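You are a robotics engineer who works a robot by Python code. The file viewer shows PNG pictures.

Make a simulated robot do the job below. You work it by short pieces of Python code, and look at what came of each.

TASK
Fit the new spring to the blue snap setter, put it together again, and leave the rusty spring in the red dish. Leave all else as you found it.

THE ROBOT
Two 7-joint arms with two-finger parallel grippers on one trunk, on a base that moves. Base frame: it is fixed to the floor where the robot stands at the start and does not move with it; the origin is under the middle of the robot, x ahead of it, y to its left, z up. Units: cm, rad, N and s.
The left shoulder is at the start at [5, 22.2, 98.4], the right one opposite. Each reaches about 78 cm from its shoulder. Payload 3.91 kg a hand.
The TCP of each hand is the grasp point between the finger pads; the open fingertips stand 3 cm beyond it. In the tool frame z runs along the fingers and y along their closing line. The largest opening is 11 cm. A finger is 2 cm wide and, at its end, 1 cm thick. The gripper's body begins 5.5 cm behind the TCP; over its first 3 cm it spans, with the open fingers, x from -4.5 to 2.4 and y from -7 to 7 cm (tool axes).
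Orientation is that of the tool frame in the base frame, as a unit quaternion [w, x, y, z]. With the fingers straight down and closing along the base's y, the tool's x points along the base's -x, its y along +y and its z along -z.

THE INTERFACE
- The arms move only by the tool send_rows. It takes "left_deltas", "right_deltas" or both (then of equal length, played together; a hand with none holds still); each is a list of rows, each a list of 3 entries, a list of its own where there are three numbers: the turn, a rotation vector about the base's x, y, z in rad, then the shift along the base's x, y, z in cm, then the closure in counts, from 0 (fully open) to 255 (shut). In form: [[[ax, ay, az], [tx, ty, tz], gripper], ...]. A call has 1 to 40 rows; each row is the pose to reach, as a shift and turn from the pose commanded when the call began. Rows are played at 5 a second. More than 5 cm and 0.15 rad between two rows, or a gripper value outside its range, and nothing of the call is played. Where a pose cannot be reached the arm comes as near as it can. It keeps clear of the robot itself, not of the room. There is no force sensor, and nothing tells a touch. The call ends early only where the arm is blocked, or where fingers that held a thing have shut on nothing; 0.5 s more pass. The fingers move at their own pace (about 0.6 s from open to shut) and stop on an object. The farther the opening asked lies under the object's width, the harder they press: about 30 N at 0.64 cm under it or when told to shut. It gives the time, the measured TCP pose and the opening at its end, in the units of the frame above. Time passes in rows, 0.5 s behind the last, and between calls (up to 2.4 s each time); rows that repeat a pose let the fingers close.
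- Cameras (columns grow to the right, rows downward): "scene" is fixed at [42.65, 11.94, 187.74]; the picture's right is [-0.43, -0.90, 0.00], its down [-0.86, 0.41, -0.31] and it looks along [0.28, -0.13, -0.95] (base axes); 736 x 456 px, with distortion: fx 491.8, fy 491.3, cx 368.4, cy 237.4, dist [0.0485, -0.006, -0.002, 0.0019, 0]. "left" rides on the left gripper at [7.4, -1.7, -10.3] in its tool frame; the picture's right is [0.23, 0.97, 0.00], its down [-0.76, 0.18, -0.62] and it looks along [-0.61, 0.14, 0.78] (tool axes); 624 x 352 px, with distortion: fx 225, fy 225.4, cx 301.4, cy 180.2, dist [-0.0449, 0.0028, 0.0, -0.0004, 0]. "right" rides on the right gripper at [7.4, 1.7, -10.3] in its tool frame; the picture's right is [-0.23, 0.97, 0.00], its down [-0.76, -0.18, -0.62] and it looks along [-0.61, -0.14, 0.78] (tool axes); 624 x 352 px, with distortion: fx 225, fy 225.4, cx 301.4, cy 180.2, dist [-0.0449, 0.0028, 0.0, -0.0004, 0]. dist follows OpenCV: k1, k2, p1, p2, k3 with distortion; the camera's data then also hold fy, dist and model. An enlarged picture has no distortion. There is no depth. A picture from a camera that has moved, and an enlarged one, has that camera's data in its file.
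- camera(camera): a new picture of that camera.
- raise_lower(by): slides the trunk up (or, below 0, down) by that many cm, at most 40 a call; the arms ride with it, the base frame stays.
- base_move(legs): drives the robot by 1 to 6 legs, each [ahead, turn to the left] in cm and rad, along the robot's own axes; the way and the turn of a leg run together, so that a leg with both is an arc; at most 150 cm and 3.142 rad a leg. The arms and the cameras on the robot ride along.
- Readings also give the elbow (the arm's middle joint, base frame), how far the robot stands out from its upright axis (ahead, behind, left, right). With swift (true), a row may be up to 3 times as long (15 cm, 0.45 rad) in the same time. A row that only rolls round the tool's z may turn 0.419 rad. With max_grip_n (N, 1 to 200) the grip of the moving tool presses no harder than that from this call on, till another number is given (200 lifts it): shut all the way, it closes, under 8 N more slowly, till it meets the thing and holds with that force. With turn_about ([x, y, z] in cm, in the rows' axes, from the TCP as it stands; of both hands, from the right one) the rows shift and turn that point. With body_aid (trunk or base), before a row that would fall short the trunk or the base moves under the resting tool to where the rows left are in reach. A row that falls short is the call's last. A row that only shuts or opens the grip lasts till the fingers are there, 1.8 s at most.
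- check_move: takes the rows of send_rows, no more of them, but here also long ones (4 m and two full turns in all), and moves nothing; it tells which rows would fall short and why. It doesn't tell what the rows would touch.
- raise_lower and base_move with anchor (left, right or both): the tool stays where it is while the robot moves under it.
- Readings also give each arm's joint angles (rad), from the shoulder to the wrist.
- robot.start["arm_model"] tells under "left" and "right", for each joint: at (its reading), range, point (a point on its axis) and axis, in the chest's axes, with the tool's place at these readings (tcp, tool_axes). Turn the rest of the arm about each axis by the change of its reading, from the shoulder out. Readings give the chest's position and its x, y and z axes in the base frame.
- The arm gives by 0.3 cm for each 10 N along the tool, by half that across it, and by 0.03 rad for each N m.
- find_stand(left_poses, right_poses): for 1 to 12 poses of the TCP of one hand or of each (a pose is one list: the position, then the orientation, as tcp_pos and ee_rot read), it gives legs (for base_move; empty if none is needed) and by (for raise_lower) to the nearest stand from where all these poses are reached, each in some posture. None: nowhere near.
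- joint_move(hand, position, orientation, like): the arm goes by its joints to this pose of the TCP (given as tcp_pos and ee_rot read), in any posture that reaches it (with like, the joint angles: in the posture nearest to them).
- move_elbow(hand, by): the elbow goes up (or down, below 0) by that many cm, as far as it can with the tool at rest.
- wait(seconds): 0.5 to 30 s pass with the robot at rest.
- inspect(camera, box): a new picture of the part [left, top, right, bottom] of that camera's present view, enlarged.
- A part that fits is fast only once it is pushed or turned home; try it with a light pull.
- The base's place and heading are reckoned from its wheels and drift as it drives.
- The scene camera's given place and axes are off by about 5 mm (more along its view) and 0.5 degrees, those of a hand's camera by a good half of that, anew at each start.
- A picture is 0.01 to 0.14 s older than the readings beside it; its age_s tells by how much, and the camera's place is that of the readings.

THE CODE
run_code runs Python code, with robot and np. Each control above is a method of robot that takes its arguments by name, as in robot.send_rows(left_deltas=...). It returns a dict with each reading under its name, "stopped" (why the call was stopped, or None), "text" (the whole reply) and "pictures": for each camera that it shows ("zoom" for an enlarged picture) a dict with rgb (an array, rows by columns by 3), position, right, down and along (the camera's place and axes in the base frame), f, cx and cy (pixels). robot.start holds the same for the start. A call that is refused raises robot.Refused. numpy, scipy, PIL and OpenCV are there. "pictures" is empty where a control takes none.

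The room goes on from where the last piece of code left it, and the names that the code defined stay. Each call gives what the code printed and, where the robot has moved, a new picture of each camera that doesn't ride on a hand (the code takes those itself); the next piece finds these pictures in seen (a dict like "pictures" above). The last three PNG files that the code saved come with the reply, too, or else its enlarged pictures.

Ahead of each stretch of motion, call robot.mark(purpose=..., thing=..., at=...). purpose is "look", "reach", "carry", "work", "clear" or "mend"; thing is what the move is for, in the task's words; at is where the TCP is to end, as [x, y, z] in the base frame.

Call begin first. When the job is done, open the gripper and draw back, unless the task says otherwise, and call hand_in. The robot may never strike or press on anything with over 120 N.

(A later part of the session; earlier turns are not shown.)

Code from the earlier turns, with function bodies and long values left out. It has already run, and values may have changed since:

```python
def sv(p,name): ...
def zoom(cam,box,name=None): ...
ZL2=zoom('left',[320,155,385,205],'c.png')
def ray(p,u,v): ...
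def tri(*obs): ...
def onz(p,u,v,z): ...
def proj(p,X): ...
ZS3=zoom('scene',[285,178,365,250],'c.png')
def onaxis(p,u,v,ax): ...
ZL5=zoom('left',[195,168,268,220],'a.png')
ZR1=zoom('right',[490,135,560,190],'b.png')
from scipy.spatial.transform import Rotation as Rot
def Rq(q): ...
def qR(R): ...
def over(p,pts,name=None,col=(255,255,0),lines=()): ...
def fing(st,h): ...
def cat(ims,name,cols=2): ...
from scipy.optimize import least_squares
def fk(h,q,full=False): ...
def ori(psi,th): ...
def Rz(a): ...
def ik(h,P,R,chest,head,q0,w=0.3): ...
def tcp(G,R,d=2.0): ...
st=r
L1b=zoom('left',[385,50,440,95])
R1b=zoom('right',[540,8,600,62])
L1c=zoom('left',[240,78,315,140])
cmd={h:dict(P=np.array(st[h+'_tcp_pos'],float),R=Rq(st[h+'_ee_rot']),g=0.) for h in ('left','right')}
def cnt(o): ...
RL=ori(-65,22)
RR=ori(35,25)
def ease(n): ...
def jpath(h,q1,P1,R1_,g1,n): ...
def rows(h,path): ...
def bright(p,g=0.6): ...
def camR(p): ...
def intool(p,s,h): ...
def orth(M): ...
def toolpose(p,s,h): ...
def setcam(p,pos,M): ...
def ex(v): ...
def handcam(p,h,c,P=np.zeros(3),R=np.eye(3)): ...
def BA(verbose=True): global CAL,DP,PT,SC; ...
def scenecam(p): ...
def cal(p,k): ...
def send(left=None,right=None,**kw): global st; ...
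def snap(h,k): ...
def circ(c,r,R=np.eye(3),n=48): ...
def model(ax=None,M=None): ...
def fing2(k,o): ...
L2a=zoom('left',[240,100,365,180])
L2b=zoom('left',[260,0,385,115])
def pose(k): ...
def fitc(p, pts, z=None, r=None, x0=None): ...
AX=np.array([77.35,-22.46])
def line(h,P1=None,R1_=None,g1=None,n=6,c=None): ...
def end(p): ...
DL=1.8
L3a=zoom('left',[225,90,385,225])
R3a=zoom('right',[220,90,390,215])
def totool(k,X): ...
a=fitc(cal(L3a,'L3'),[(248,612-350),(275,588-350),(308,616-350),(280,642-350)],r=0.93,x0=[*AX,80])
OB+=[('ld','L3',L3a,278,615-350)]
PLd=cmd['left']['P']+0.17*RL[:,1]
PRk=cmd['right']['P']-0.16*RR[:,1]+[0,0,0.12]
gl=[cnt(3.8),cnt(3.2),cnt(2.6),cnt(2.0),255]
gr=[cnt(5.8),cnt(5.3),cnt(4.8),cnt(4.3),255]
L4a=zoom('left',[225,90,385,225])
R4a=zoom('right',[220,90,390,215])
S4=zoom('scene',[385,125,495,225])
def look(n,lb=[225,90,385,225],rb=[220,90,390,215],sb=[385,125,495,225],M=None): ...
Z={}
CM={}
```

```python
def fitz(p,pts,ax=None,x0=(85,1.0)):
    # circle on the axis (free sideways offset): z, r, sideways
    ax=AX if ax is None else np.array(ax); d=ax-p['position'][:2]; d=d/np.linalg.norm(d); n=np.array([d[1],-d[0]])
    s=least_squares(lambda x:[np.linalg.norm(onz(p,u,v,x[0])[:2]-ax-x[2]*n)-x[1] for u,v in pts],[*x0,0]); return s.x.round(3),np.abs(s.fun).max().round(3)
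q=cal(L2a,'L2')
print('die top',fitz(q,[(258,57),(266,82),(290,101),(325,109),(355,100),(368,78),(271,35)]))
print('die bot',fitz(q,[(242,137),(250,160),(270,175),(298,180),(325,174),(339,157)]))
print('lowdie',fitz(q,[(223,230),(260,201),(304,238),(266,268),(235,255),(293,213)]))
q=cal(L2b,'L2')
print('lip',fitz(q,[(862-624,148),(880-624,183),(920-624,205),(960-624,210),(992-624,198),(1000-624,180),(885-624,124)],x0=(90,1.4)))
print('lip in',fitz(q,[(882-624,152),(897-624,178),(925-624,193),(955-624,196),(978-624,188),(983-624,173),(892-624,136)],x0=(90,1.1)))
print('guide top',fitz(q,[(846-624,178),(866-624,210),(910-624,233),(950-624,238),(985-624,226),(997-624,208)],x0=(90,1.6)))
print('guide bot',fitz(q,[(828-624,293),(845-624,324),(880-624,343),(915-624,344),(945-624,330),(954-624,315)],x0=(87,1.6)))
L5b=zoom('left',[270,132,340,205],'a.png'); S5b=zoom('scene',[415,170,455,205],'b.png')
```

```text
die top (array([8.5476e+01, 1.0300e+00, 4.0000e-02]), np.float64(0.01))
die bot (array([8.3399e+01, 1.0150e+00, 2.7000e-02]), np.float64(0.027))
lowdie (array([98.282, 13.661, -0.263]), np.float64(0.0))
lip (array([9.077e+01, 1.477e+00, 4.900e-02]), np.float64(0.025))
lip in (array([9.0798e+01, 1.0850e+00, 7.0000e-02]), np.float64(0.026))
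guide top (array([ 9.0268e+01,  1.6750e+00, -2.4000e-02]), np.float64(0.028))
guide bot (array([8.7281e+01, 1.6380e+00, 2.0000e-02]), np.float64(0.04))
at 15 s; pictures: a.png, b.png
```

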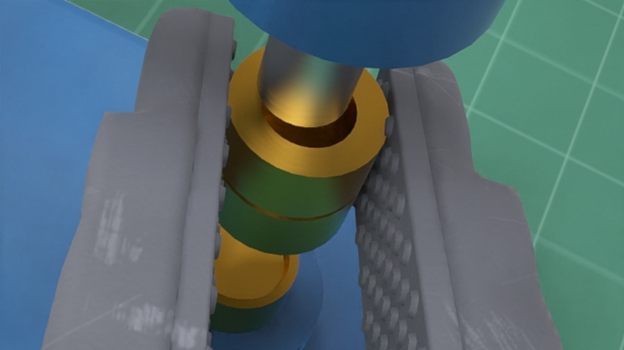

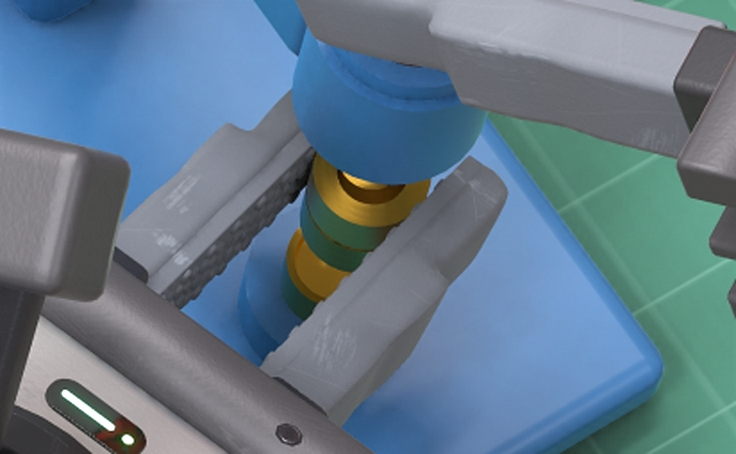

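```python
q=cal(L5b,'L5')
print('rod tip',fitz(q,[(261,95),(272,114),(305,127),(335,119),(352,100)],x0=(84.6,0.55)))
print('bore',fitz(q,[(263,108),(280,135),(315,148),(345,137),(357,110)],x0=(84.3,0.6)))
print('die top',fitz(q,[(231,120),(255,156),(312,176),(365,158),(388,110),(245,58)],x0=(84.3,1.0)))
robot.mark(purpose='carry',thing='upper die, parked on the lower die',at=[float(x) for x in PLd-[0,0,3.27]])
send(line('left',PLd-[0,0,3.27],n=6))
look(6,lb=[240,95,380,215])
```

```text
rod tip (array([8.4769e+01, 5.9500e-01, 4.0000e-02]), np.float64(0.024))
bore (array([84.428,  0.608,  0.188]), np.float64(0.012))
die top (array([84.428,  1.032,  0.156]), np.float64(0.036))
left pos [76.55, -20.93, 82.23] err [0.09 0.1  0.13] [-0.003 -0.005  0.001] open 1.99 q [1.51, 0.07, -2.155, 1.21, -0.981, -0.206, -0.384] elbow [58.81, 17.26, 104.5]
right pos [76.18, -23.23, 96.82] err [ 0.01 -0.15 -0.08] [ 0.001  0.004 -0.002] open 4.22 q [1.843, 0.974, -2.007, 1.822, -1.798, 0.209, 0.354] elbow [39.03, -49.25, 111.34]
stopped None t 17.3 chest [21.98, -1.12, 107.45] []
at 17 s; pictures: scene, a.png, b.png
```

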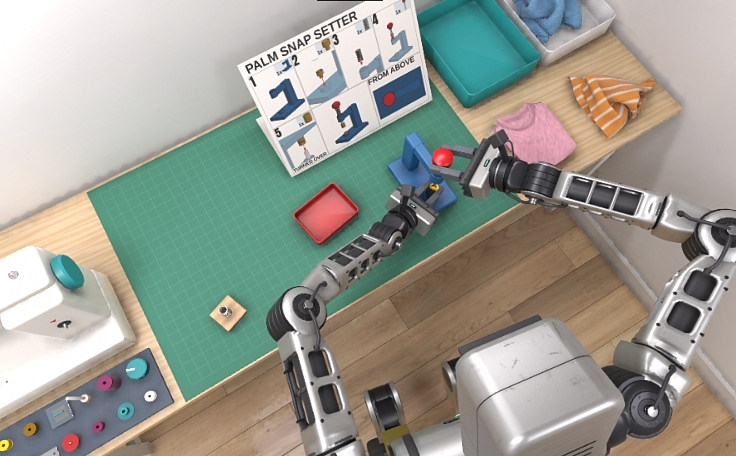

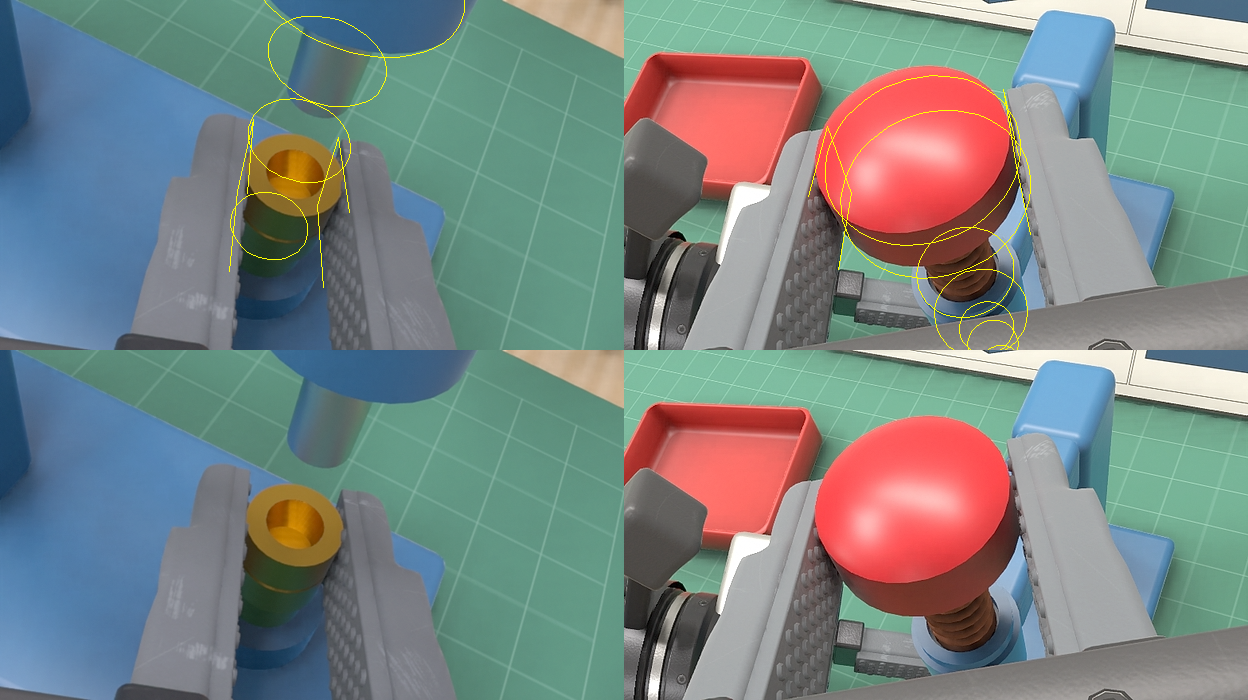

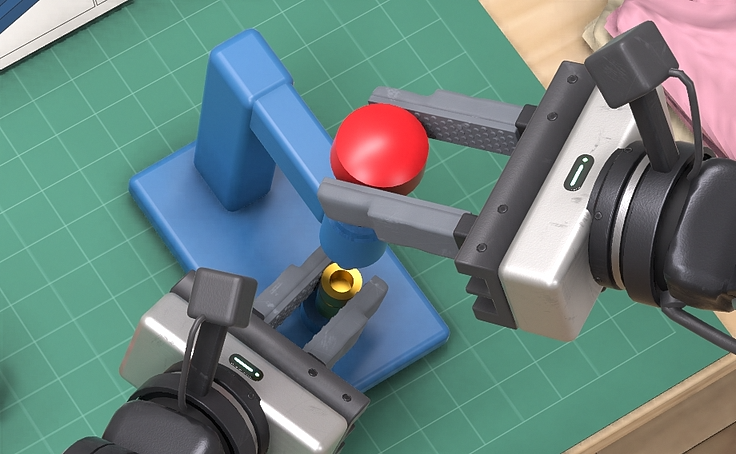

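```python
L6b=zoom('left',[270,100,345,205]); S6b=zoom('scene',[415,170,455,205]); S6c=zoom('scene',[418,140,464,190])
robot.mark(purpose='work',thing='plunger with red knob, drawn out',at=[float(x) for x in PRk+[0,0,10.8]])
p=line('right',PRk+[0,0,10.8],n=14)
print(robot.check_move(right_deltas=rows('right',p))['text'])
send(None,p)
look(7,lb=[200,0,450,215],rb=[220,90,390,235])
S7b=zoom('scene',[415,170,455,205]); S7c=zoom('scene',[418,140,464,190])
cat([over(p,[]) for p in (S6b,S7b,S6c,S7c)],'c.png')
```

```text
every row is in reach
left pos [76.51, -20.96, 82.23] err [0.05 0.07 0.13] [-0.004 -0.003 -0.003] open 1.99 q [1.51, 0.07, -2.155, 1.21, -0.983, -0.206, -0.384] elbow [58.81, 17.26, 104.5]
right pos [76.1, -22.88, 107.55] err [-0.07  0.2  -0.15] [ 0.     0.003 -0.   ] open 4.22 q [2.026, 0.972, -1.89, 1.791, -1.412, 0.449, 0.113] elbow [38.21, -49.29, 115.13]
stopped None t 20.3 chest [21.82, -0.93, 107.52] []
at 20 s; pictures: scene, a.png, b.png, c.png
```

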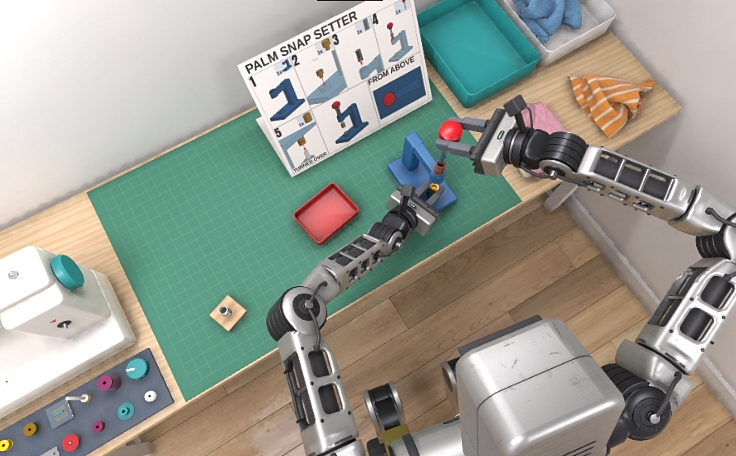

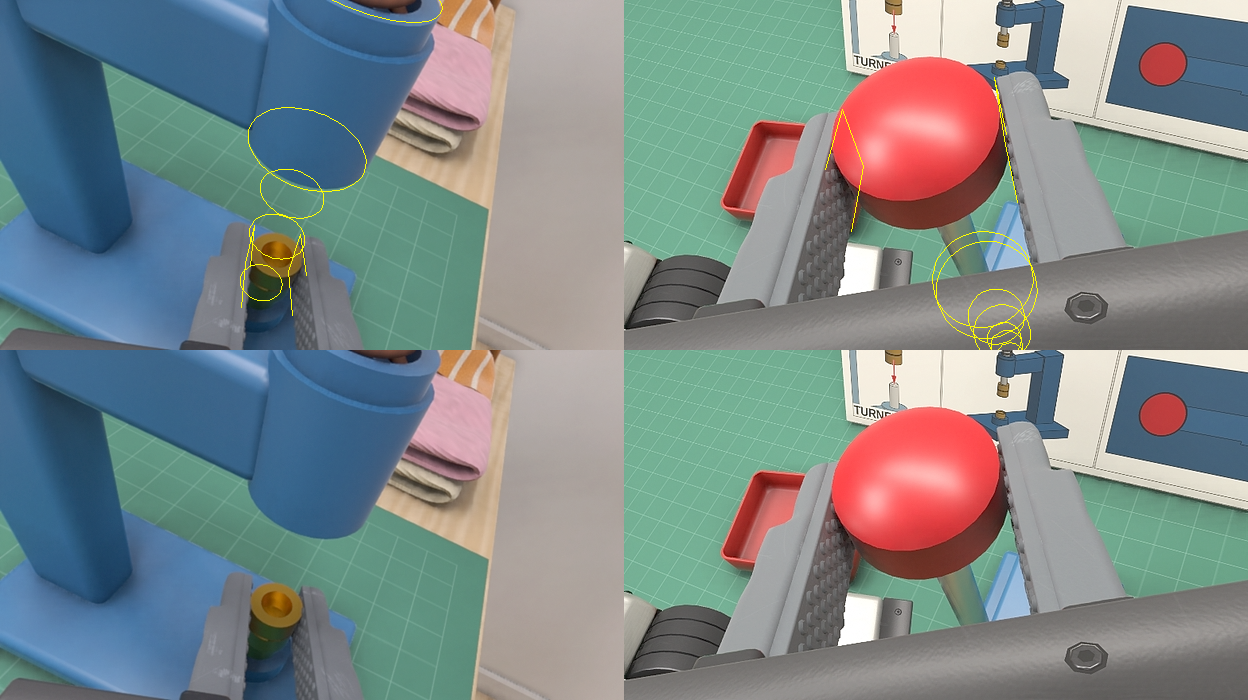

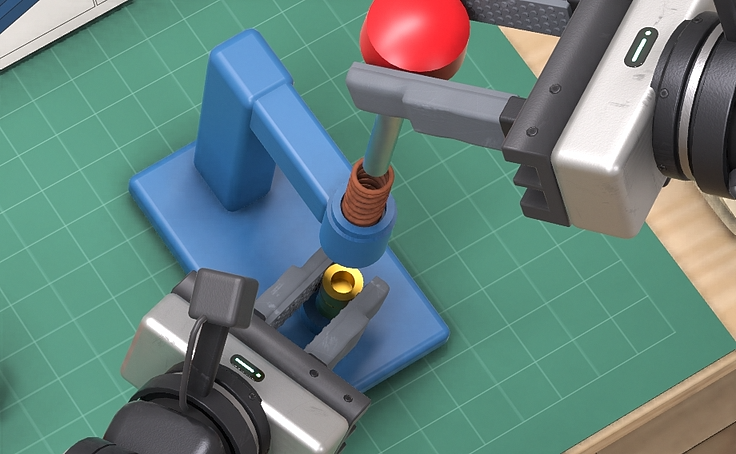

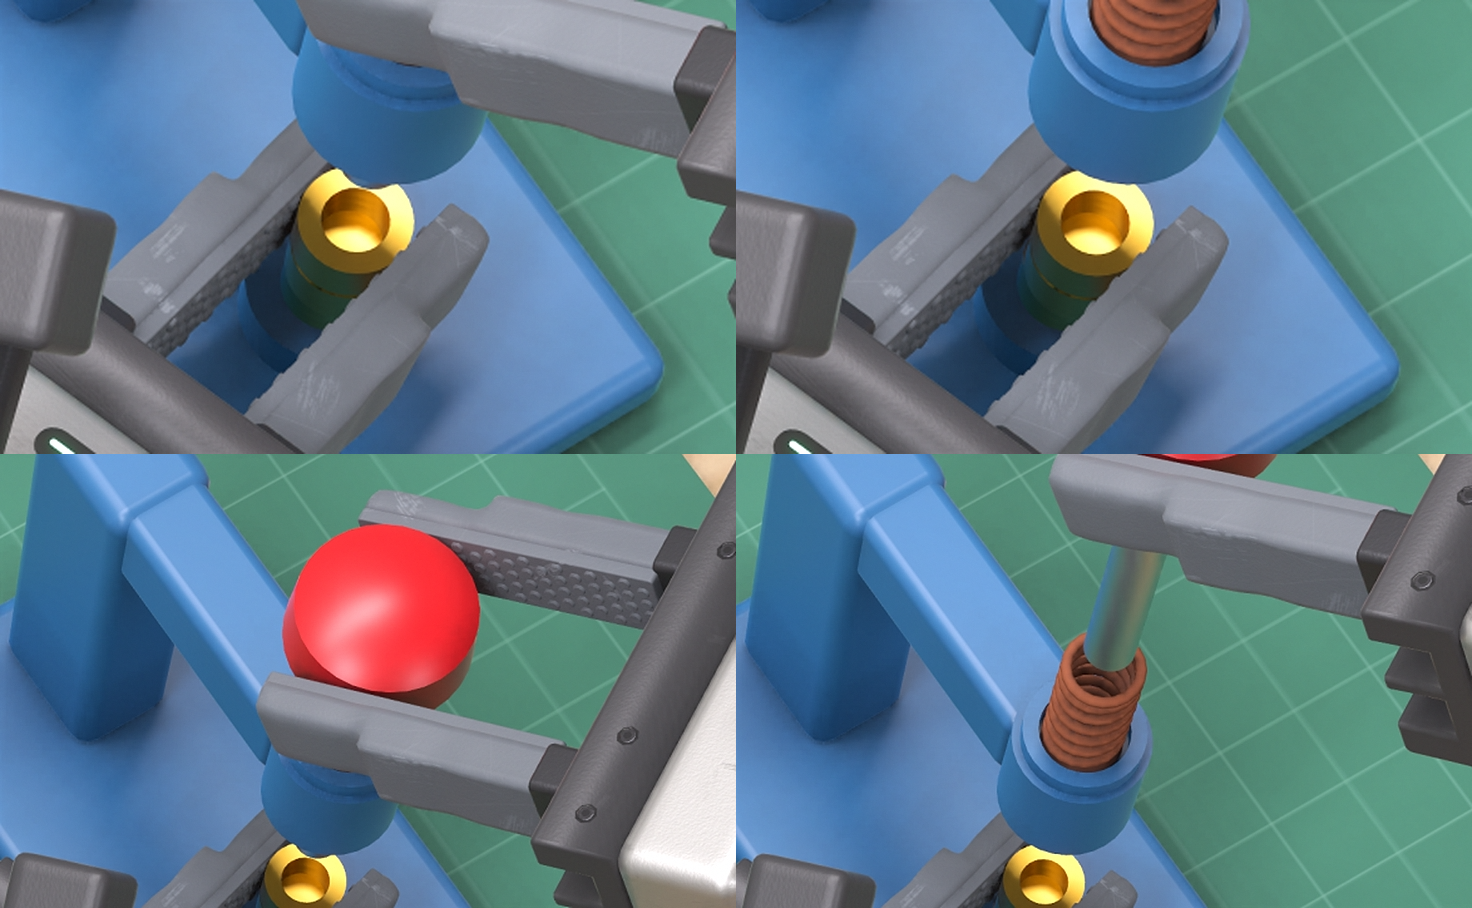

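```python
from scipy.interpolate import BSpline
def curve(h,way,R1_=None,g1=None,n=12,c=None,rs=(0,1),gs=(0,1)):
    c=c or cmd[h]; pts=np.array([c['P']]+[np.array(w,float) for w in way]); k=min(2,len(pts)-1)
    t=np.r_[[0]*k,np.linspace(0,1,len(pts)-k+1),[1]*k]; B=BSpline(t,pts,k)(np.linspace(0,1,400))
    L=np.r_[0,np.cumsum(np.linalg.norm(np.diff(B,axis=0),axis=1))]; L/=L[-1]
    R1_=c['R'] if R1_ is None else R1_; g1=c['g'] if g1 is None else g1
    w=Rot.from_matrix(R1_@c['R'].T).as_rotvec(); out=[]
    def sm(s,ab):
        x=np.clip((s-ab[0])/(ab[1]-ab[0]),0,1); return x if ab==(0,1) else x*x*(3-2*x)
    for s in ease(n):
        out.append((np.array([np.interp(s,L,B[:,i]) for i in range(3)]),ex(w*sm(s,rs))@c['R'],c['g']+(g1-c['g'])*sm(s,gs)))
    return out
def hd(psi): return np.array([np.cos(np.radians(psi)),np.sin(np.radians(psi)),0])
UP=np.array([0,0,1.])
PRup=cmd['right']['P'].copy(); PRpark=PRup-14*hd(35)-7.5*UP
pr=curve('right',[PRup-6*hd(35),PRpark],n=10)
PLlow=cmd['left']['P'].copy()
pl=[(PLlow,RL,cnt(o)) for o in [1.7,2.1,2.5,2.9,3.3,3.7,3.8,3.8,3.8,3.8]]
print(robot.check_move(right_deltas=rows('right',pr))['text'])
robot.mark(purpose='carry',thing='plunger, held aside',at=[float(x) for x in PRpark])
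send(pl,pr)
MOD=[(80.12,0.93),(82.2,1.02),(87.27,1.64),(90.8,1.47),(94.1,0.97)]
look(8,lb=[240,95,380,215],rb=[250,40,370,150])
S8b=zoom('scene',[415,170,455,205]); S8c=zoom('scene',[418,140,464,190])
cat([over(p,[]) for p in (S8b,S8c)],'c.png')
```

```text
every row is in reach
left pos [76.44, -21.04, 82.0] err [-0.02 -0.01 -0.1 ] [-0.001 -0.001  0.004] open 3.69 q [1.517, 0.065, -2.169, 1.215, -0.958, -0.216, -0.389] elbow [58.9, 17.01, 104.68]
right pos [64.61, -31.11, 100.36] err [-0.1  -0.    0.16] [0.002 0.004 0.001] open 4.22 q [1.934, 1.504, -1.916, 2.147, -1.351, 0.449, -0.208] elbow [24.6, -53.58, 108.46]
stopped None t 22.6 chest [21.82, -0.95, 107.52] []
at 23 s; pictures: scene, a.png, b.png, c.png
```

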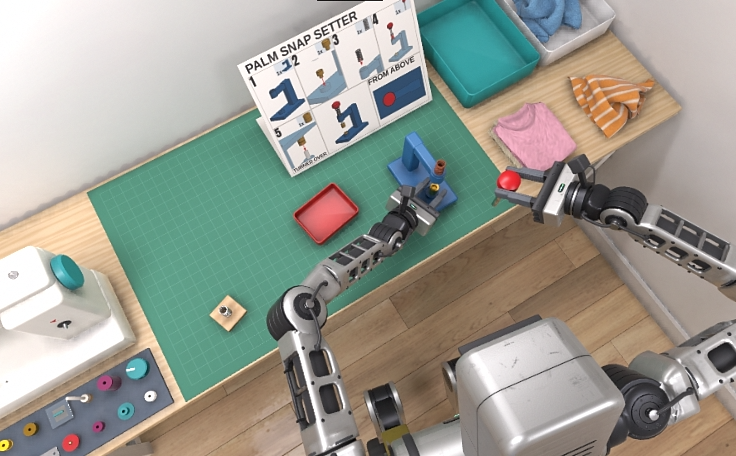

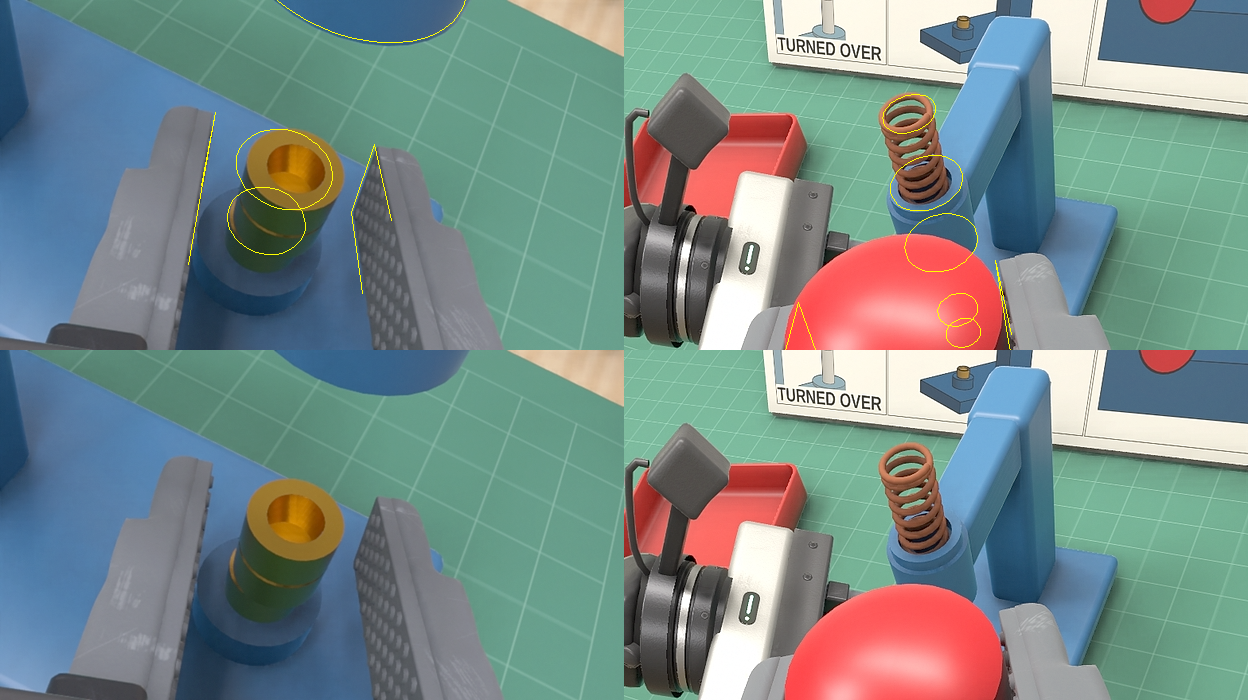

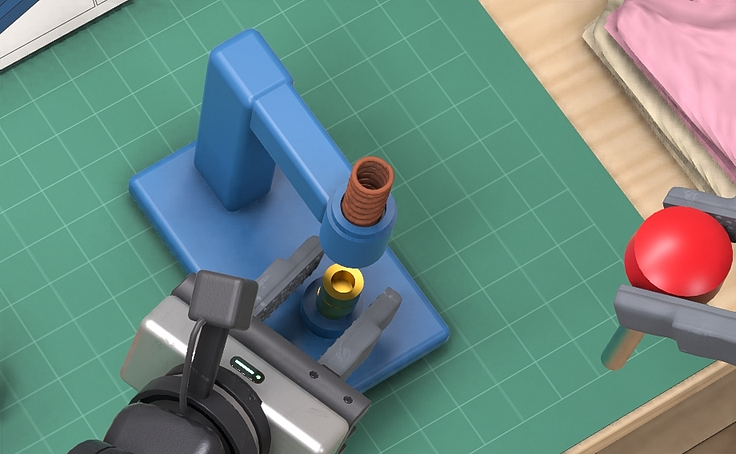

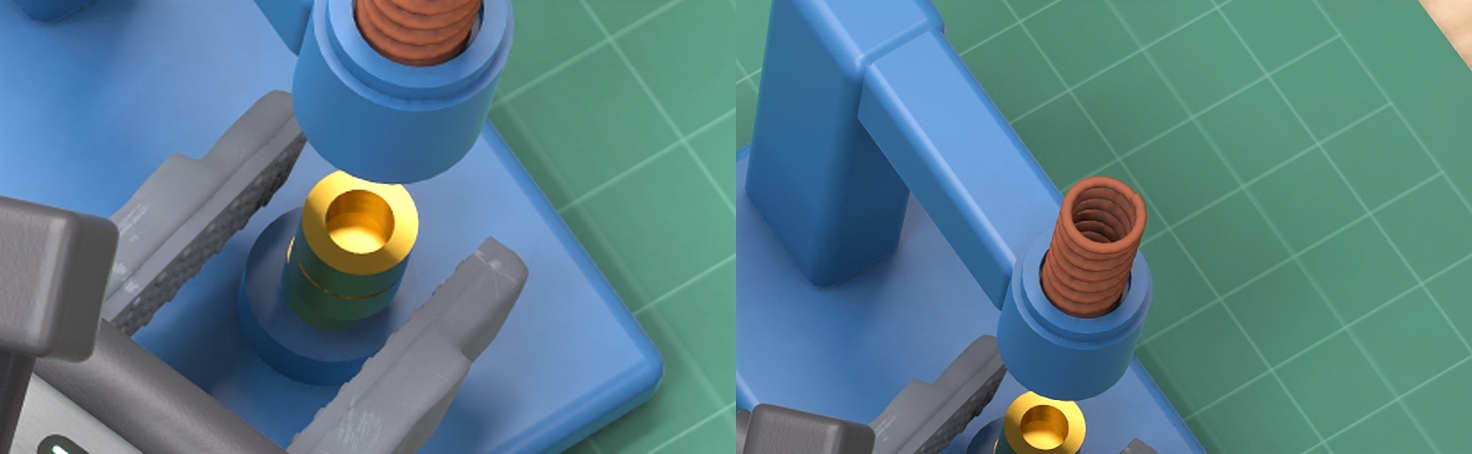

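```python
RS=ori(-65,32)
PLs=tcp([77.33,-22.43,92.85],RS,DL)
pl=curve('left',[PLlow-5.0*hd(-65)+1.0*UP,PLs-5.0*hd(-65)+0.8*UP,PLs],RS,cnt(4.0),n=12)
for P,R,g in pl:
    T=P+3*R[:,2]; print((T-[*AX,0])@hd(-65),T[2])
robot.mark(purpose='reach',thing='rusty spring',at=[float(x) for x in PLs])
send(pl)
look(9,lb=[240,95,380,215],rb=[270,45,350,125])
```

```text
0.785861082758427 81.04150311206102
-0.16311893609332664 81.30099075865587
-1.6156389098440729 82.03273931420128
-2.9460026943462196 83.42738315408187
-3.6864080525012923 85.19341317192374
-3.941766809534268 87.08672733243407
-3.8478674611257615 88.9910265161215
-3.256600596494361 90.79058066482793
-1.8649916105861393 92.04733180398473
-0.30066097842279793 92.34273538048451
0.6632499421844193 92.2678712648044
0.9820161165418014 92.21409688292015
left pos [76.63, -21.05, 93.65] err [-0.05 -0.   -0.15] [ 0.001 -0.007 -0.002] open 4.01 q [1.95, 0.007, -2.292, 1.328, -0.572, 0.031, -0.386] elbow [57.16, 15.84, 117.34]
right pos [64.63, -31.09, 100.39] err [-0.08  0.02  0.19] [0.002 0.004 0.001] open 4.22 q [1.934, 1.503, -1.915, 2.147, -1.351, 0.449, -0.206] elbow [24.6, -53.58, 108.46]
stopped None t 25.5 chest [21.82, -0.95, 107.52] []
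at 25 s; pictures: scene, a.png, b.png
```

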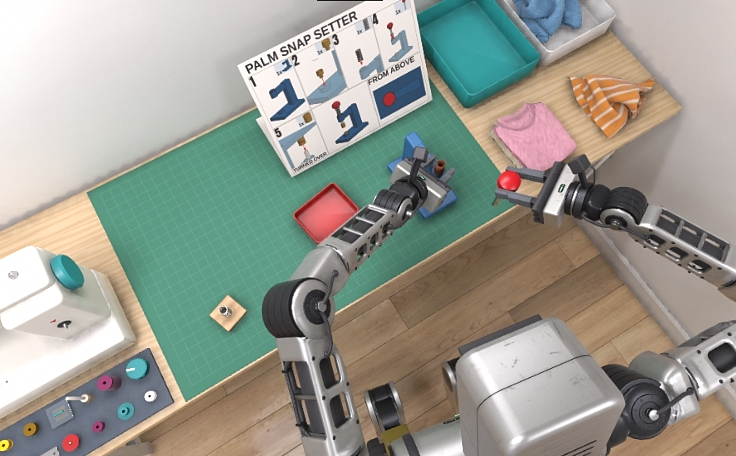

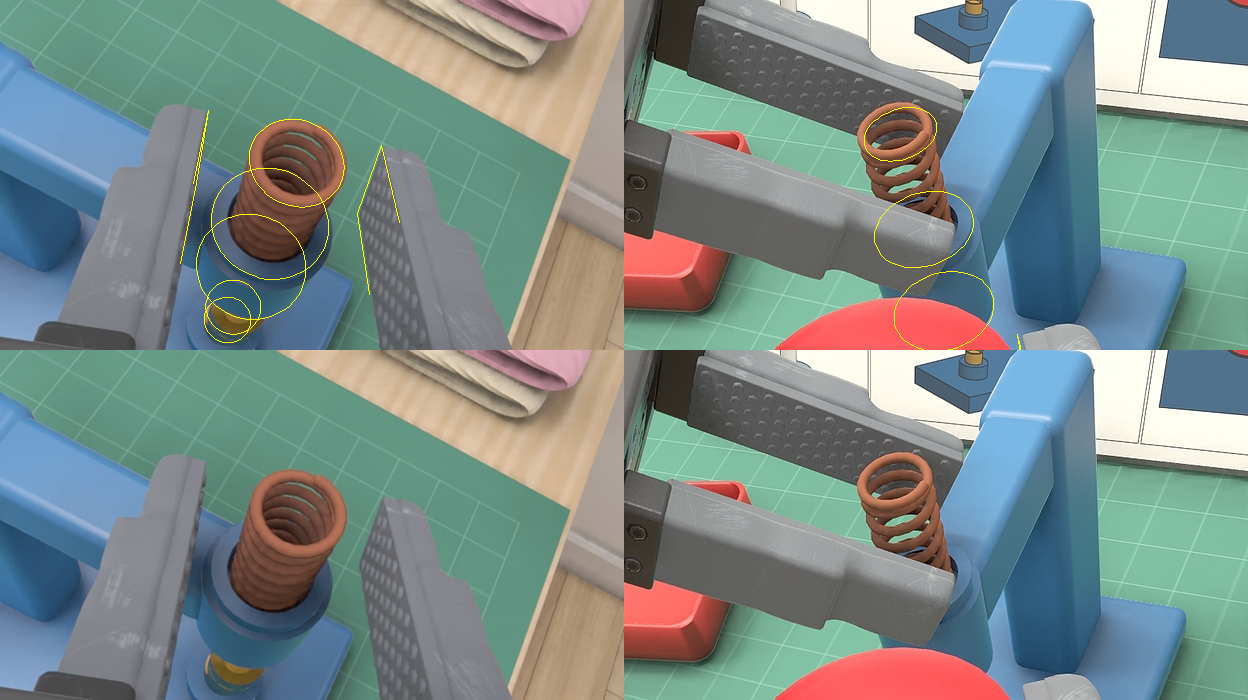

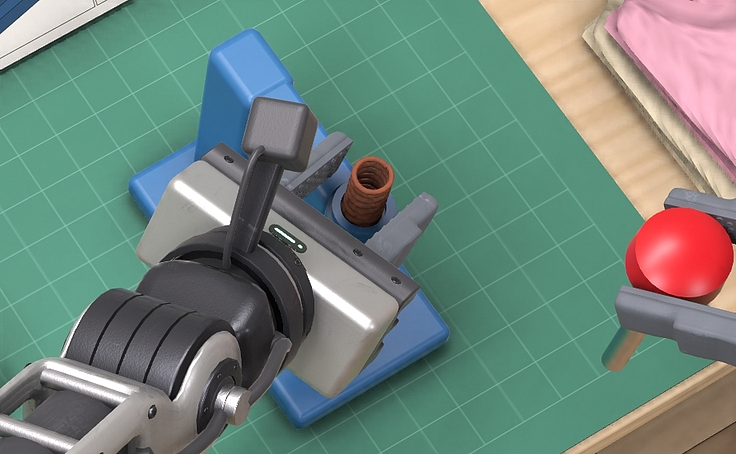

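```python
L9b=zoom('left',[265,125,335,205]); R9b=zoom('right',[285,60,335,120]); S9c=zoom('scene',[418,140,464,190])
X=tri((cal(Z['L9'],'L9'),298,515-350),(cal(Z['R9'],'R9'),895-624,480-350)); print(X,totool('L9',X[0]))
print(fitz(cal(Z['L9'],'L9'),[(250,508-350),(292,470-350),(346,518-350),(303,560-350)],x0=(94,1)), totool('L9',[*AX,94]))
D=[tri((cal(L1c,'L1'),*a),(cal(ZS3,'S'),*b),(cal(ZL5,'L0'),*c)) for a,b,c in [((214,309),(415,32),(197,291)),((152,109),(578,195),(126,121)),((443,54),(332,408),(447,105)),((476,268),(170,236),(488,279))]]
for d in D: print(d)
print(np.mean([d[0] for d in D],0))
print('floor',tri((cal(L1c,'L1'),226,279),(cal(ZS3,'S'),423,65),(cal(ZL5,'L0'),217,246)))
print('block foot',tri((cal(L1b,'L1'),186,112),(cal(R1b,'R1'),757-624,186),(cal(ZR1,'R0'),167,166),(cal(ZL2,'L0'),208,108)))
```

```text
(array([ 77.3 , -22.35,  94.23]), [0.01, 0.01]) [ 1.257 -0.069  0.93 ]
(array([9.4055e+01, 9.9100e-01, 3.6000e-02]), np.float64(0.008)) [ 1.125 -0.067  1.154]
(array([89.92, -2.02, 79.1 ]), [0.01, 0.01, 0.01])
(array([81.21, -4.63, 78.83]), [0.1, 0.13, 0.06])
(array([77.58,  7.25, 79.11]), [0.07, 0.19, 0.12])
(array([86.45,  9.75, 79.26]), [0.1, 0.1, 0.04])
[83.79    2.5875 79.075 ]
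floor (array([89.51, -1.88, 76.8 ]), [0.1, 0.12, 0.02])
block foot (array([70.67, 28.29, 76.48]), [0.01, 0.04, 0.02, 0.04])
at 25 s; pictures: 120_zoom.png, 121_zoom.png, 122_zoom.png
```

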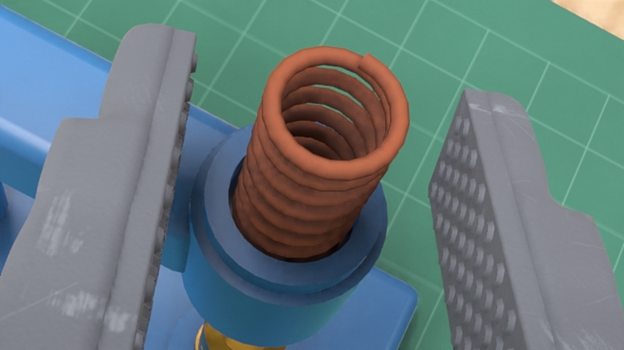

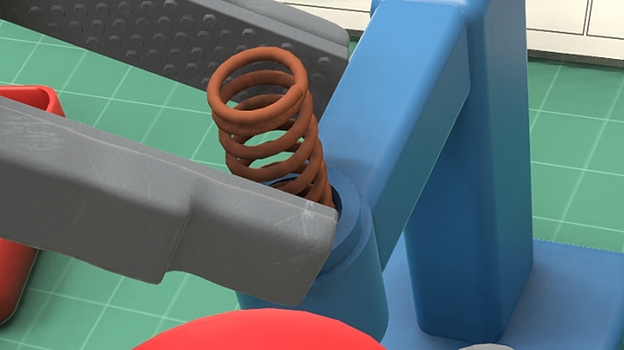

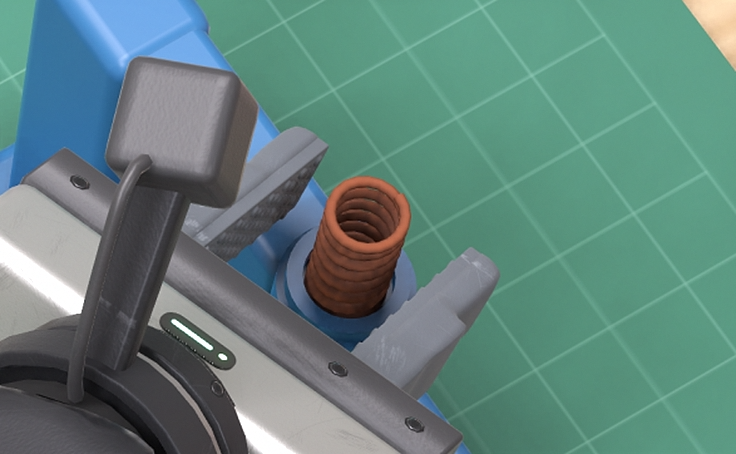

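```python
P=cmd['left']['P']-0.05*RS[:,1]
send([(P,RS,g) for g in (cnt(3.2),cnt(2.4),255)],max_grip_n=15)
L10=zoom('left',[265,125,335,205])
assert 1.5<st['left_opening']<2.3
RD=ori(-55,32); PD=tcp([83.8,2.6,79.45],RD,DL)
pl=curve('left',[P+3.5*UP,P+3.5*UP+[1.5,9,0],PD+11*UP,PD],RD,n=18,rs=(0.15,0.9))
print([list((a[0]+DL*a[1][:,2]).round(1)) for a in pl])
print(robot.check_move(left_deltas=rows('left',pl))['text'])
```

```text
left pos [76.68, -21.05, 93.73] err [-0.05 -0.02 -0.07] [ 0.002 -0.005 -0.003] open 1.86 q [1.95, 0.009, -2.29, 1.326, -0.572, 0.033, -0.387] elbow [57.6, 15.83, 117.11]
right pos [64.64, -31.08, 100.38] err [-0.07  0.03  0.18] [0.002 0.004 0.001] open 4.22 q [1.934, 1.503, -1.915, 2.147, -1.351, 0.449, -0.206] elbow [24.6, -53.58, 108.46]
stopped None t 26.9 chest [21.83, -0.95, 107.52] []
[[np.float64(77.4), np.float64(-22.4), np.float64(93.2)], [np.float64(77.4), np.float64(-22.2), np.float64(94.1)], [np.float64(77.5), np.float64(-21.4), np.float64(95.3)], [np.float64(77.9), np.float64(-19.5), np.float64(96.2)], [np.float64(78.3), np.float64(-16.9), np.float64(96.3)], [np.float64(78.9), np.float64(-14.2), np.float64(96.0)], [np.float64(79.6), np.float64(-11.6), np.float64(95.4)], [np.float64(80.3), np.float64(-9.0), np.float64(94.6)], [np.float64(81.0), np.float64(-6.5), np.float64(93.8)], [np.float64(81.8), np.float64(-4.0), np.float64(92.8)], [np.float64(82.5), np.float64(-1.8), np.float64(91.3)], [np.float64(83.0), np.float64(0.1), np.float64(89.3)], [np.float64(83.4), np.float64(1.4), np.float64(86.9)], [np.float64(83.7), np.float64(2.1), np.float64(84.3)], [np.float64(83.8), np.float64(2.5), np.float64(82.2)], [np.float64(83.8), np.float64(2.6), np.float64(80.7)], [np.float64(83.8), np.float64(2.6), np.float64(79.8)], [np.float64(83.8), np.float64(2.6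), np.float64(79.4)]]
every row is in reach
at 27 s; pictures: scene, 124_zoom.png
```

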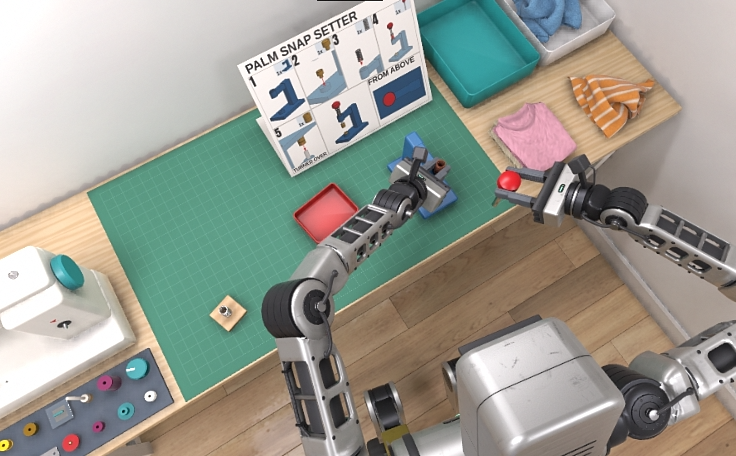

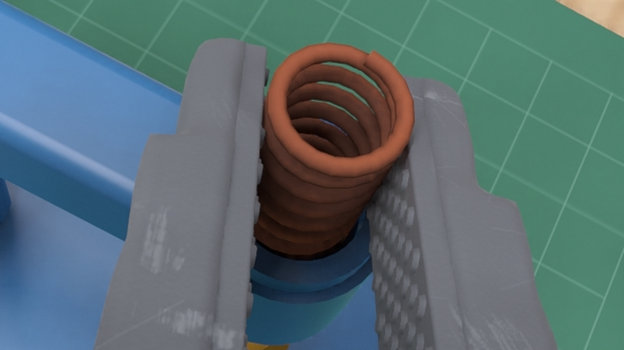

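```python
PD=tcp([83.8,2.6,79.55],RD,DL)
pl=curve('left',[P+1.0*UP,P+3.8*UP,P+3.5*UP+[1.5,9,0],PD+11*UP,PD],RD,n=20,rs=(0.15,0.9))
robot.mark(purpose='carry',thing='rusty spring, into the red dish',at=[float(x) for x in PD])
send(pl)
look(11,lb=[200,70,420,230],rb=[200,30,370,150],sb=[280,170,380,255])
S11c=zoom('scene',[418,150,464,200],'c.png'); R11b=zoom('right',[285,60,335,120])
```

```text
left pos [82.83, 3.87, 80.45] err [-0.09  0.02 -0.05] [-0.    -0.004  0.001] open 1.86 q [1.445, 0.693, -1.953, 1.403, -0.803, 0.124, -0.845] elbow [54.87, 35.06, 103.96]
right pos [64.65, -31.08, 100.38] err [-0.06  0.03  0.18] [0.002 0.004 0.001] open 4.22 q [1.934, 1.503, -1.915, 2.147, -1.351, 0.449, -0.206] elbow [24.6, -53.58, 108.46]
stopped None t 31.3 chest [21.84, -0.95, 107.52] []
at 31 s; pictures: scene, a.png, b.png, c.png
```

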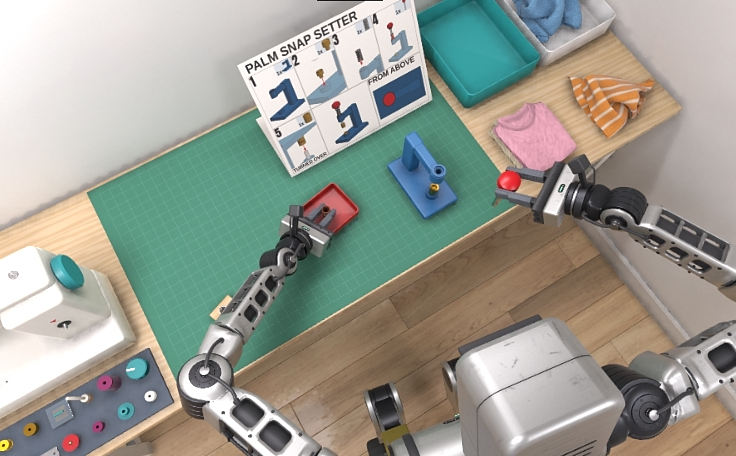

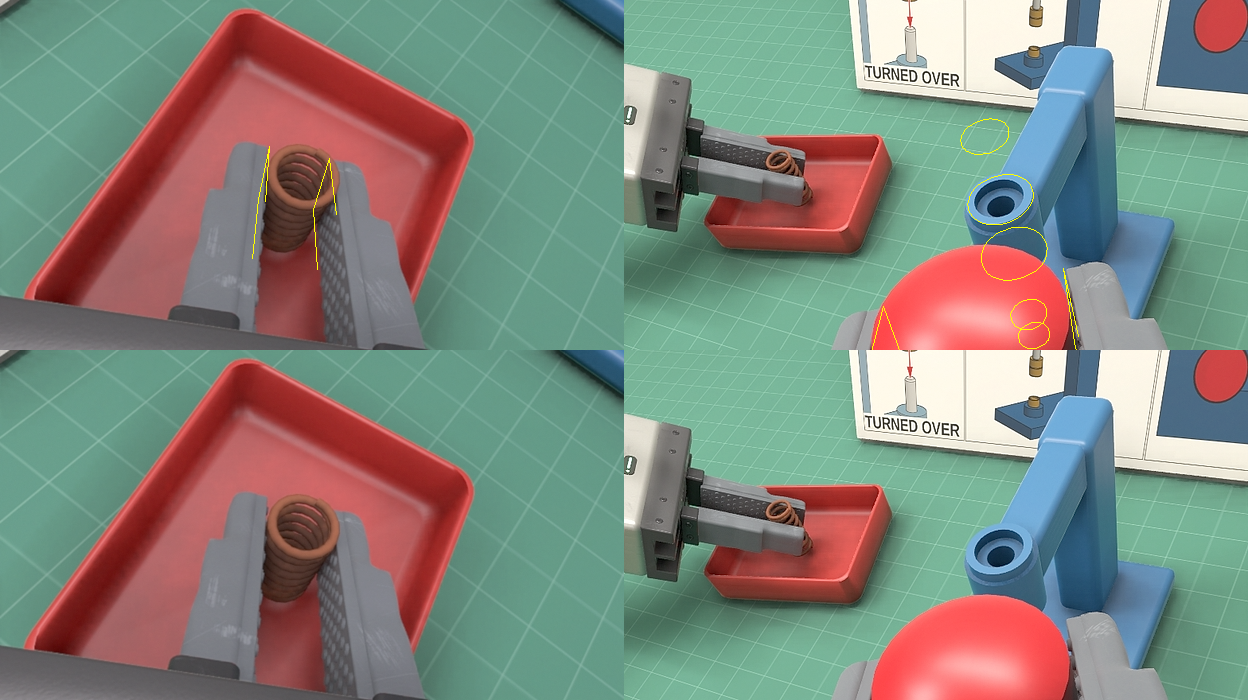

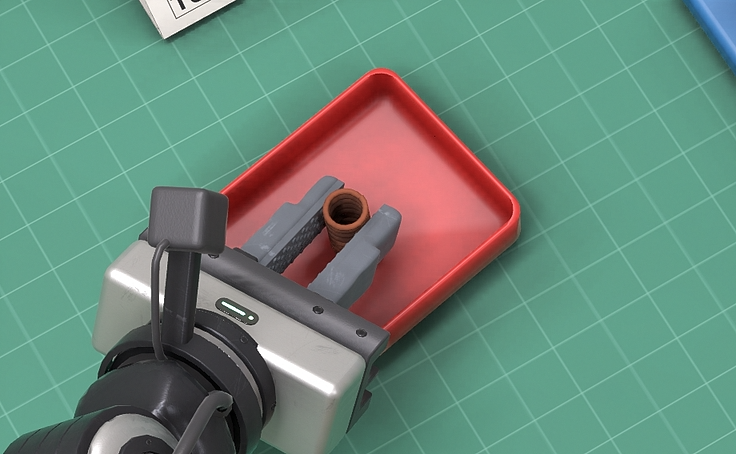

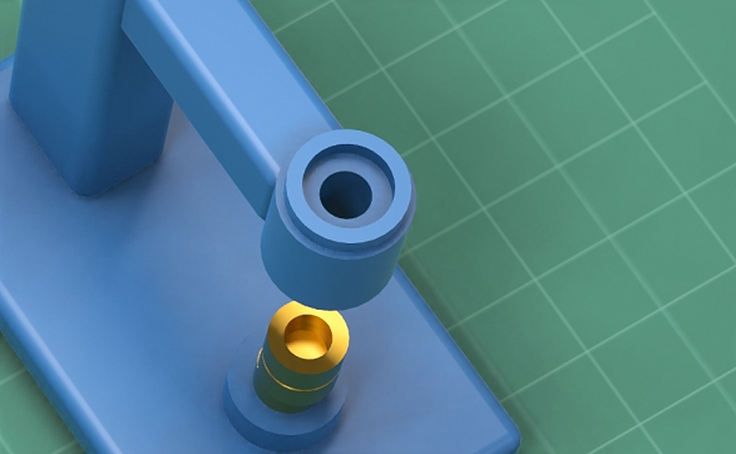

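```python
P=PD-0.2*UP
send([(P,RD,255),(P,RD,255),(P,RD,cnt(2.4)),(P,RD,cnt(3.4)),(P,RD,cnt(4.2))])
S12=zoom('scene',[280,170,380,255],'c.png')
RN=ori(-35,32); PN=tcp([72.06,32.19,80.15],RN,DL)
pl=curve('left',[P+6*UP-2*hd(-55),(P+PN)/2+9*UP,PN+8*UP-3*hd(-35),PN],RN,cnt(4.6),n=18,rs=(0.1,0.8))
print([tuple((a[0]+DL*a[1][:,2]).round(1).tolist()) for a in pl])
t=robot.check_move(left_deltas=rows('left',pl))['text']; print(t)
assert 'every row' in t
robot.mark(purpose='reach',thing='new spring',at=[float(x) for x in PN])
send(pl)
look(13,lb=[240,95,380,215],rb=[110,20,300,130],sb=[185,270,275,350])
```

```text
left pos [82.91, 3.91, 80.26] err [-0.01  0.06 -0.04] [-0.    -0.004  0.001] open 4.18 q [1.438, 0.691, -1.948, 1.398, -0.805, 0.126, -0.85] elbow [54.99, 34.85, 103.53]
right pos [64.64, -31.08, 100.38] err [-0.07  0.03  0.18] [0.002 0.004 0.001] open 4.22 q [1.934, 1.503, -1.915, 2.147, -1.351, 0.449, -0.206] elbow [24.6, -53.58, 108.46]
stopped None t 32.9 chest [21.83, -0.95, 107.52] []
[(83.7, 2.7, 79.7), (83.5, 3.0, 80.6), (83.1, 3.8, 82.1), (82.5, 5.2, 84.0), (81.5, 7.4, 85.7), (80.5, 10.1, 86.9), (79.5, 13.0, 87.6), (78.3, 15.9, 88.0), (77.1, 18.7, 88.3), (75.8, 21.6, 88.5), (74.5, 24.4, 88.5), (73.1, 27.2, 88.3), (71.8, 29.9, 87.5), (71.2, 31.9, 85.5), (71.3, 32.5, 83.1), (71.7, 32.4, 81.5), (72.0, 32.3, 80.5), (72.1, 32.2, 80.2)]
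every row is in reach
left pos [70.84, 33.13, 81.18] err [0.03 0.06 0.08] [-0.002 -0.002 -0.003] open 4.45 q [1.909, 1.592, -2.466, 1.813, -0.319, 0.197, -1.527] elbow [34.0, 49.89, 106.06]
right pos [64.65, -31.08, 100.38] err [-0.06  0.03  0.18] [ 0.001  0.005 -0.003] open 4.22 q [1.934, 1.503, -1.915, 2.147, -1.351, 0.45, -0.206] elbow [24.6, -53.58, 108.46]
stopped None t 37.1 chest [21.84, -0.95, 107.48] []
at 37 s; pictures: scene, c.png, a.png, b.png
```

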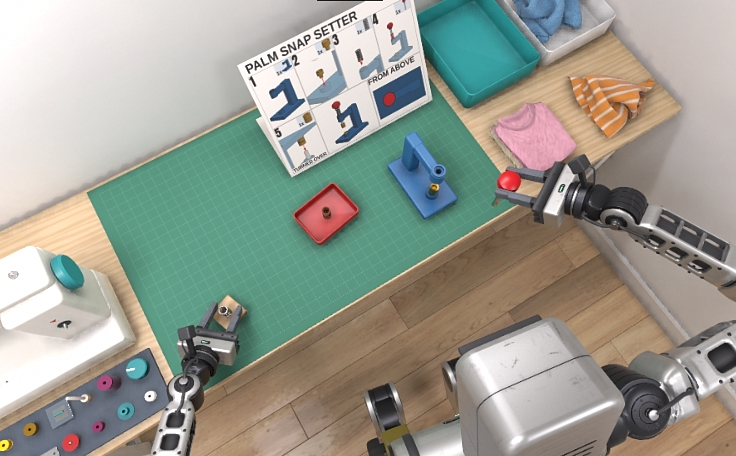

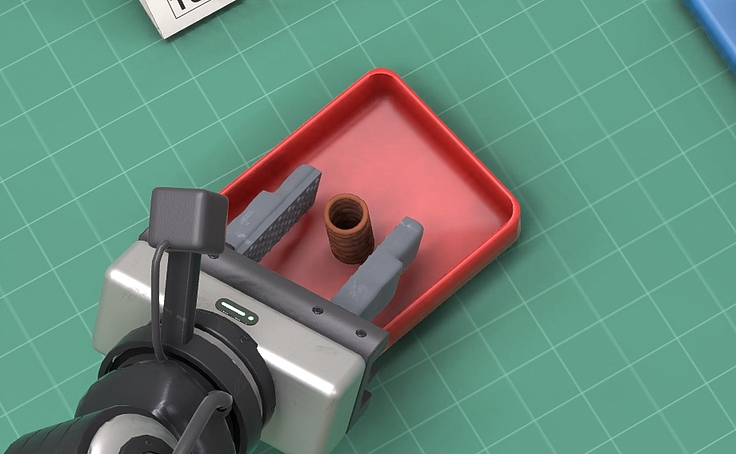

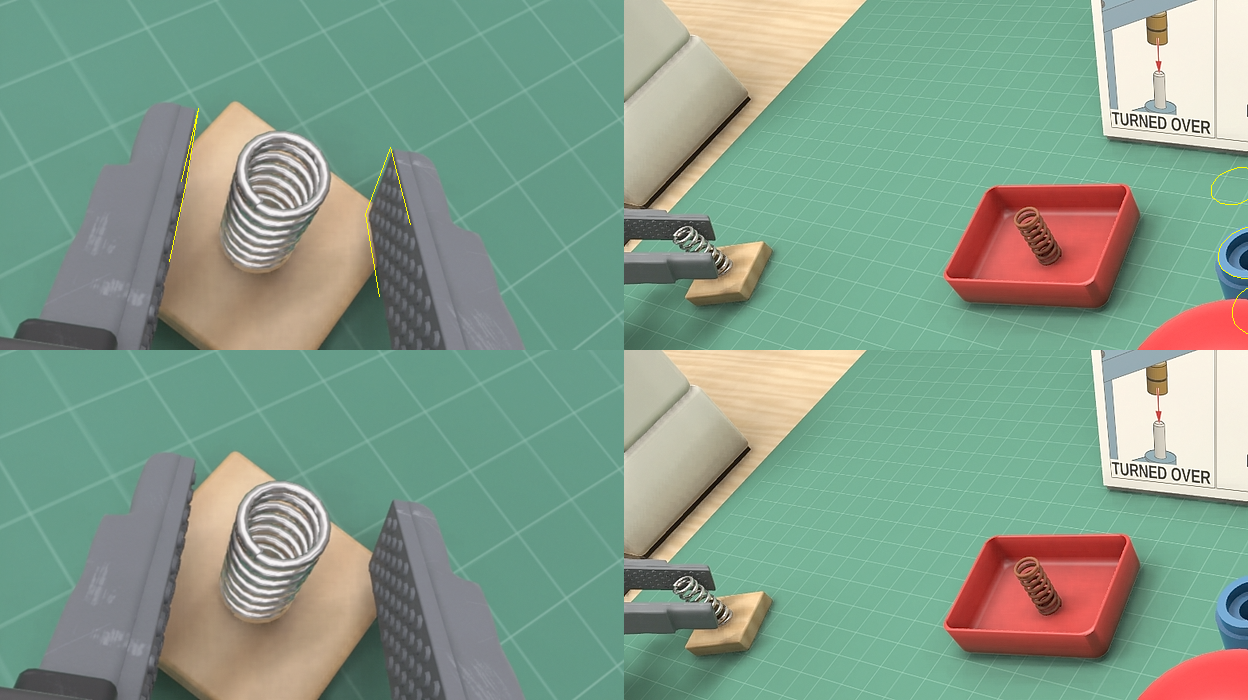

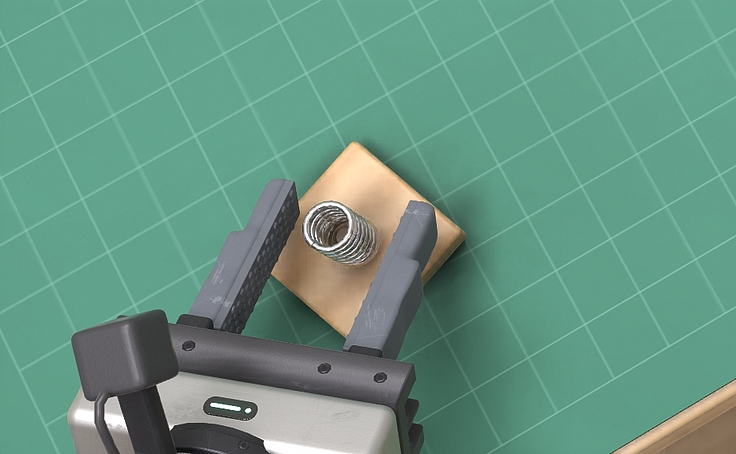

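```python
X=tri((cal(Z['L13'],'L13'),284,174),(cal(Z['S13'],'S'),328,226),(cal(Z['R13'],'R13'),684-624,235)); print(X,totool('L13',X[0]))
a=fitc(cal(Z['L13'],'L13'),[(237,170),(280,130),(331,177),(288,218)],r=0.99,x0=[72,32,81.4]); print(a,totool('L13',a[0]))
t=(totool('L13',X[0])+totool('L13',a[0]))/2
d=t-np.array([1.2,-0.03,1.05]); print(d, RN@d)
assert np.linalg.norm(d)<0.6
P=cmd['left']['P']+d[1]*RN[:,1]
send([(P,RN,g) for g in (cnt(3.8),cnt(3.0),cnt(2.4),255)],max_grip_n=15)
L14=zoom('left',[265,125,335,205],'a.png'); snap('left','L14'); S14=zoom('scene',[185,270,275,350],'b.png')
```

```text
(array([72.2 , 32.33, 81.1 ]), [0.09, 0.08, 0.09]) [ 0.827 -0.224  1.368]
(array([72.14 , 32.386, 81.111]), np.float64(0.006)) [ 0.794 -0.235  1.293]
[-0.3895 -0.1995  0.2805] [ 0.14021044  0.14536812 -0.47895709]
left pos [70.88, 33.28, 81.02] err [-0.04  0.05 -0.08] [ 0.001  0.002 -0.002] open 1.91 q [1.909, 1.588, -2.466, 1.805, -0.309, 0.202, -1.536] elbow [34.0, 49.89, 106.06]
right pos [64.64, -31.08, 100.38] err [-0.07  0.03  0.18] [0.002 0.004 0.001] open 4.22 q [1.936, 1.503, -1.915, 2.147, -1.351, 0.45, -0.206] elbow [24.6, -53.58, 108.46]
stopped None t 38.6 chest [21.83, -0.95, 107.48] []
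at 39 s; pictures: scene, a.png, b.png
```

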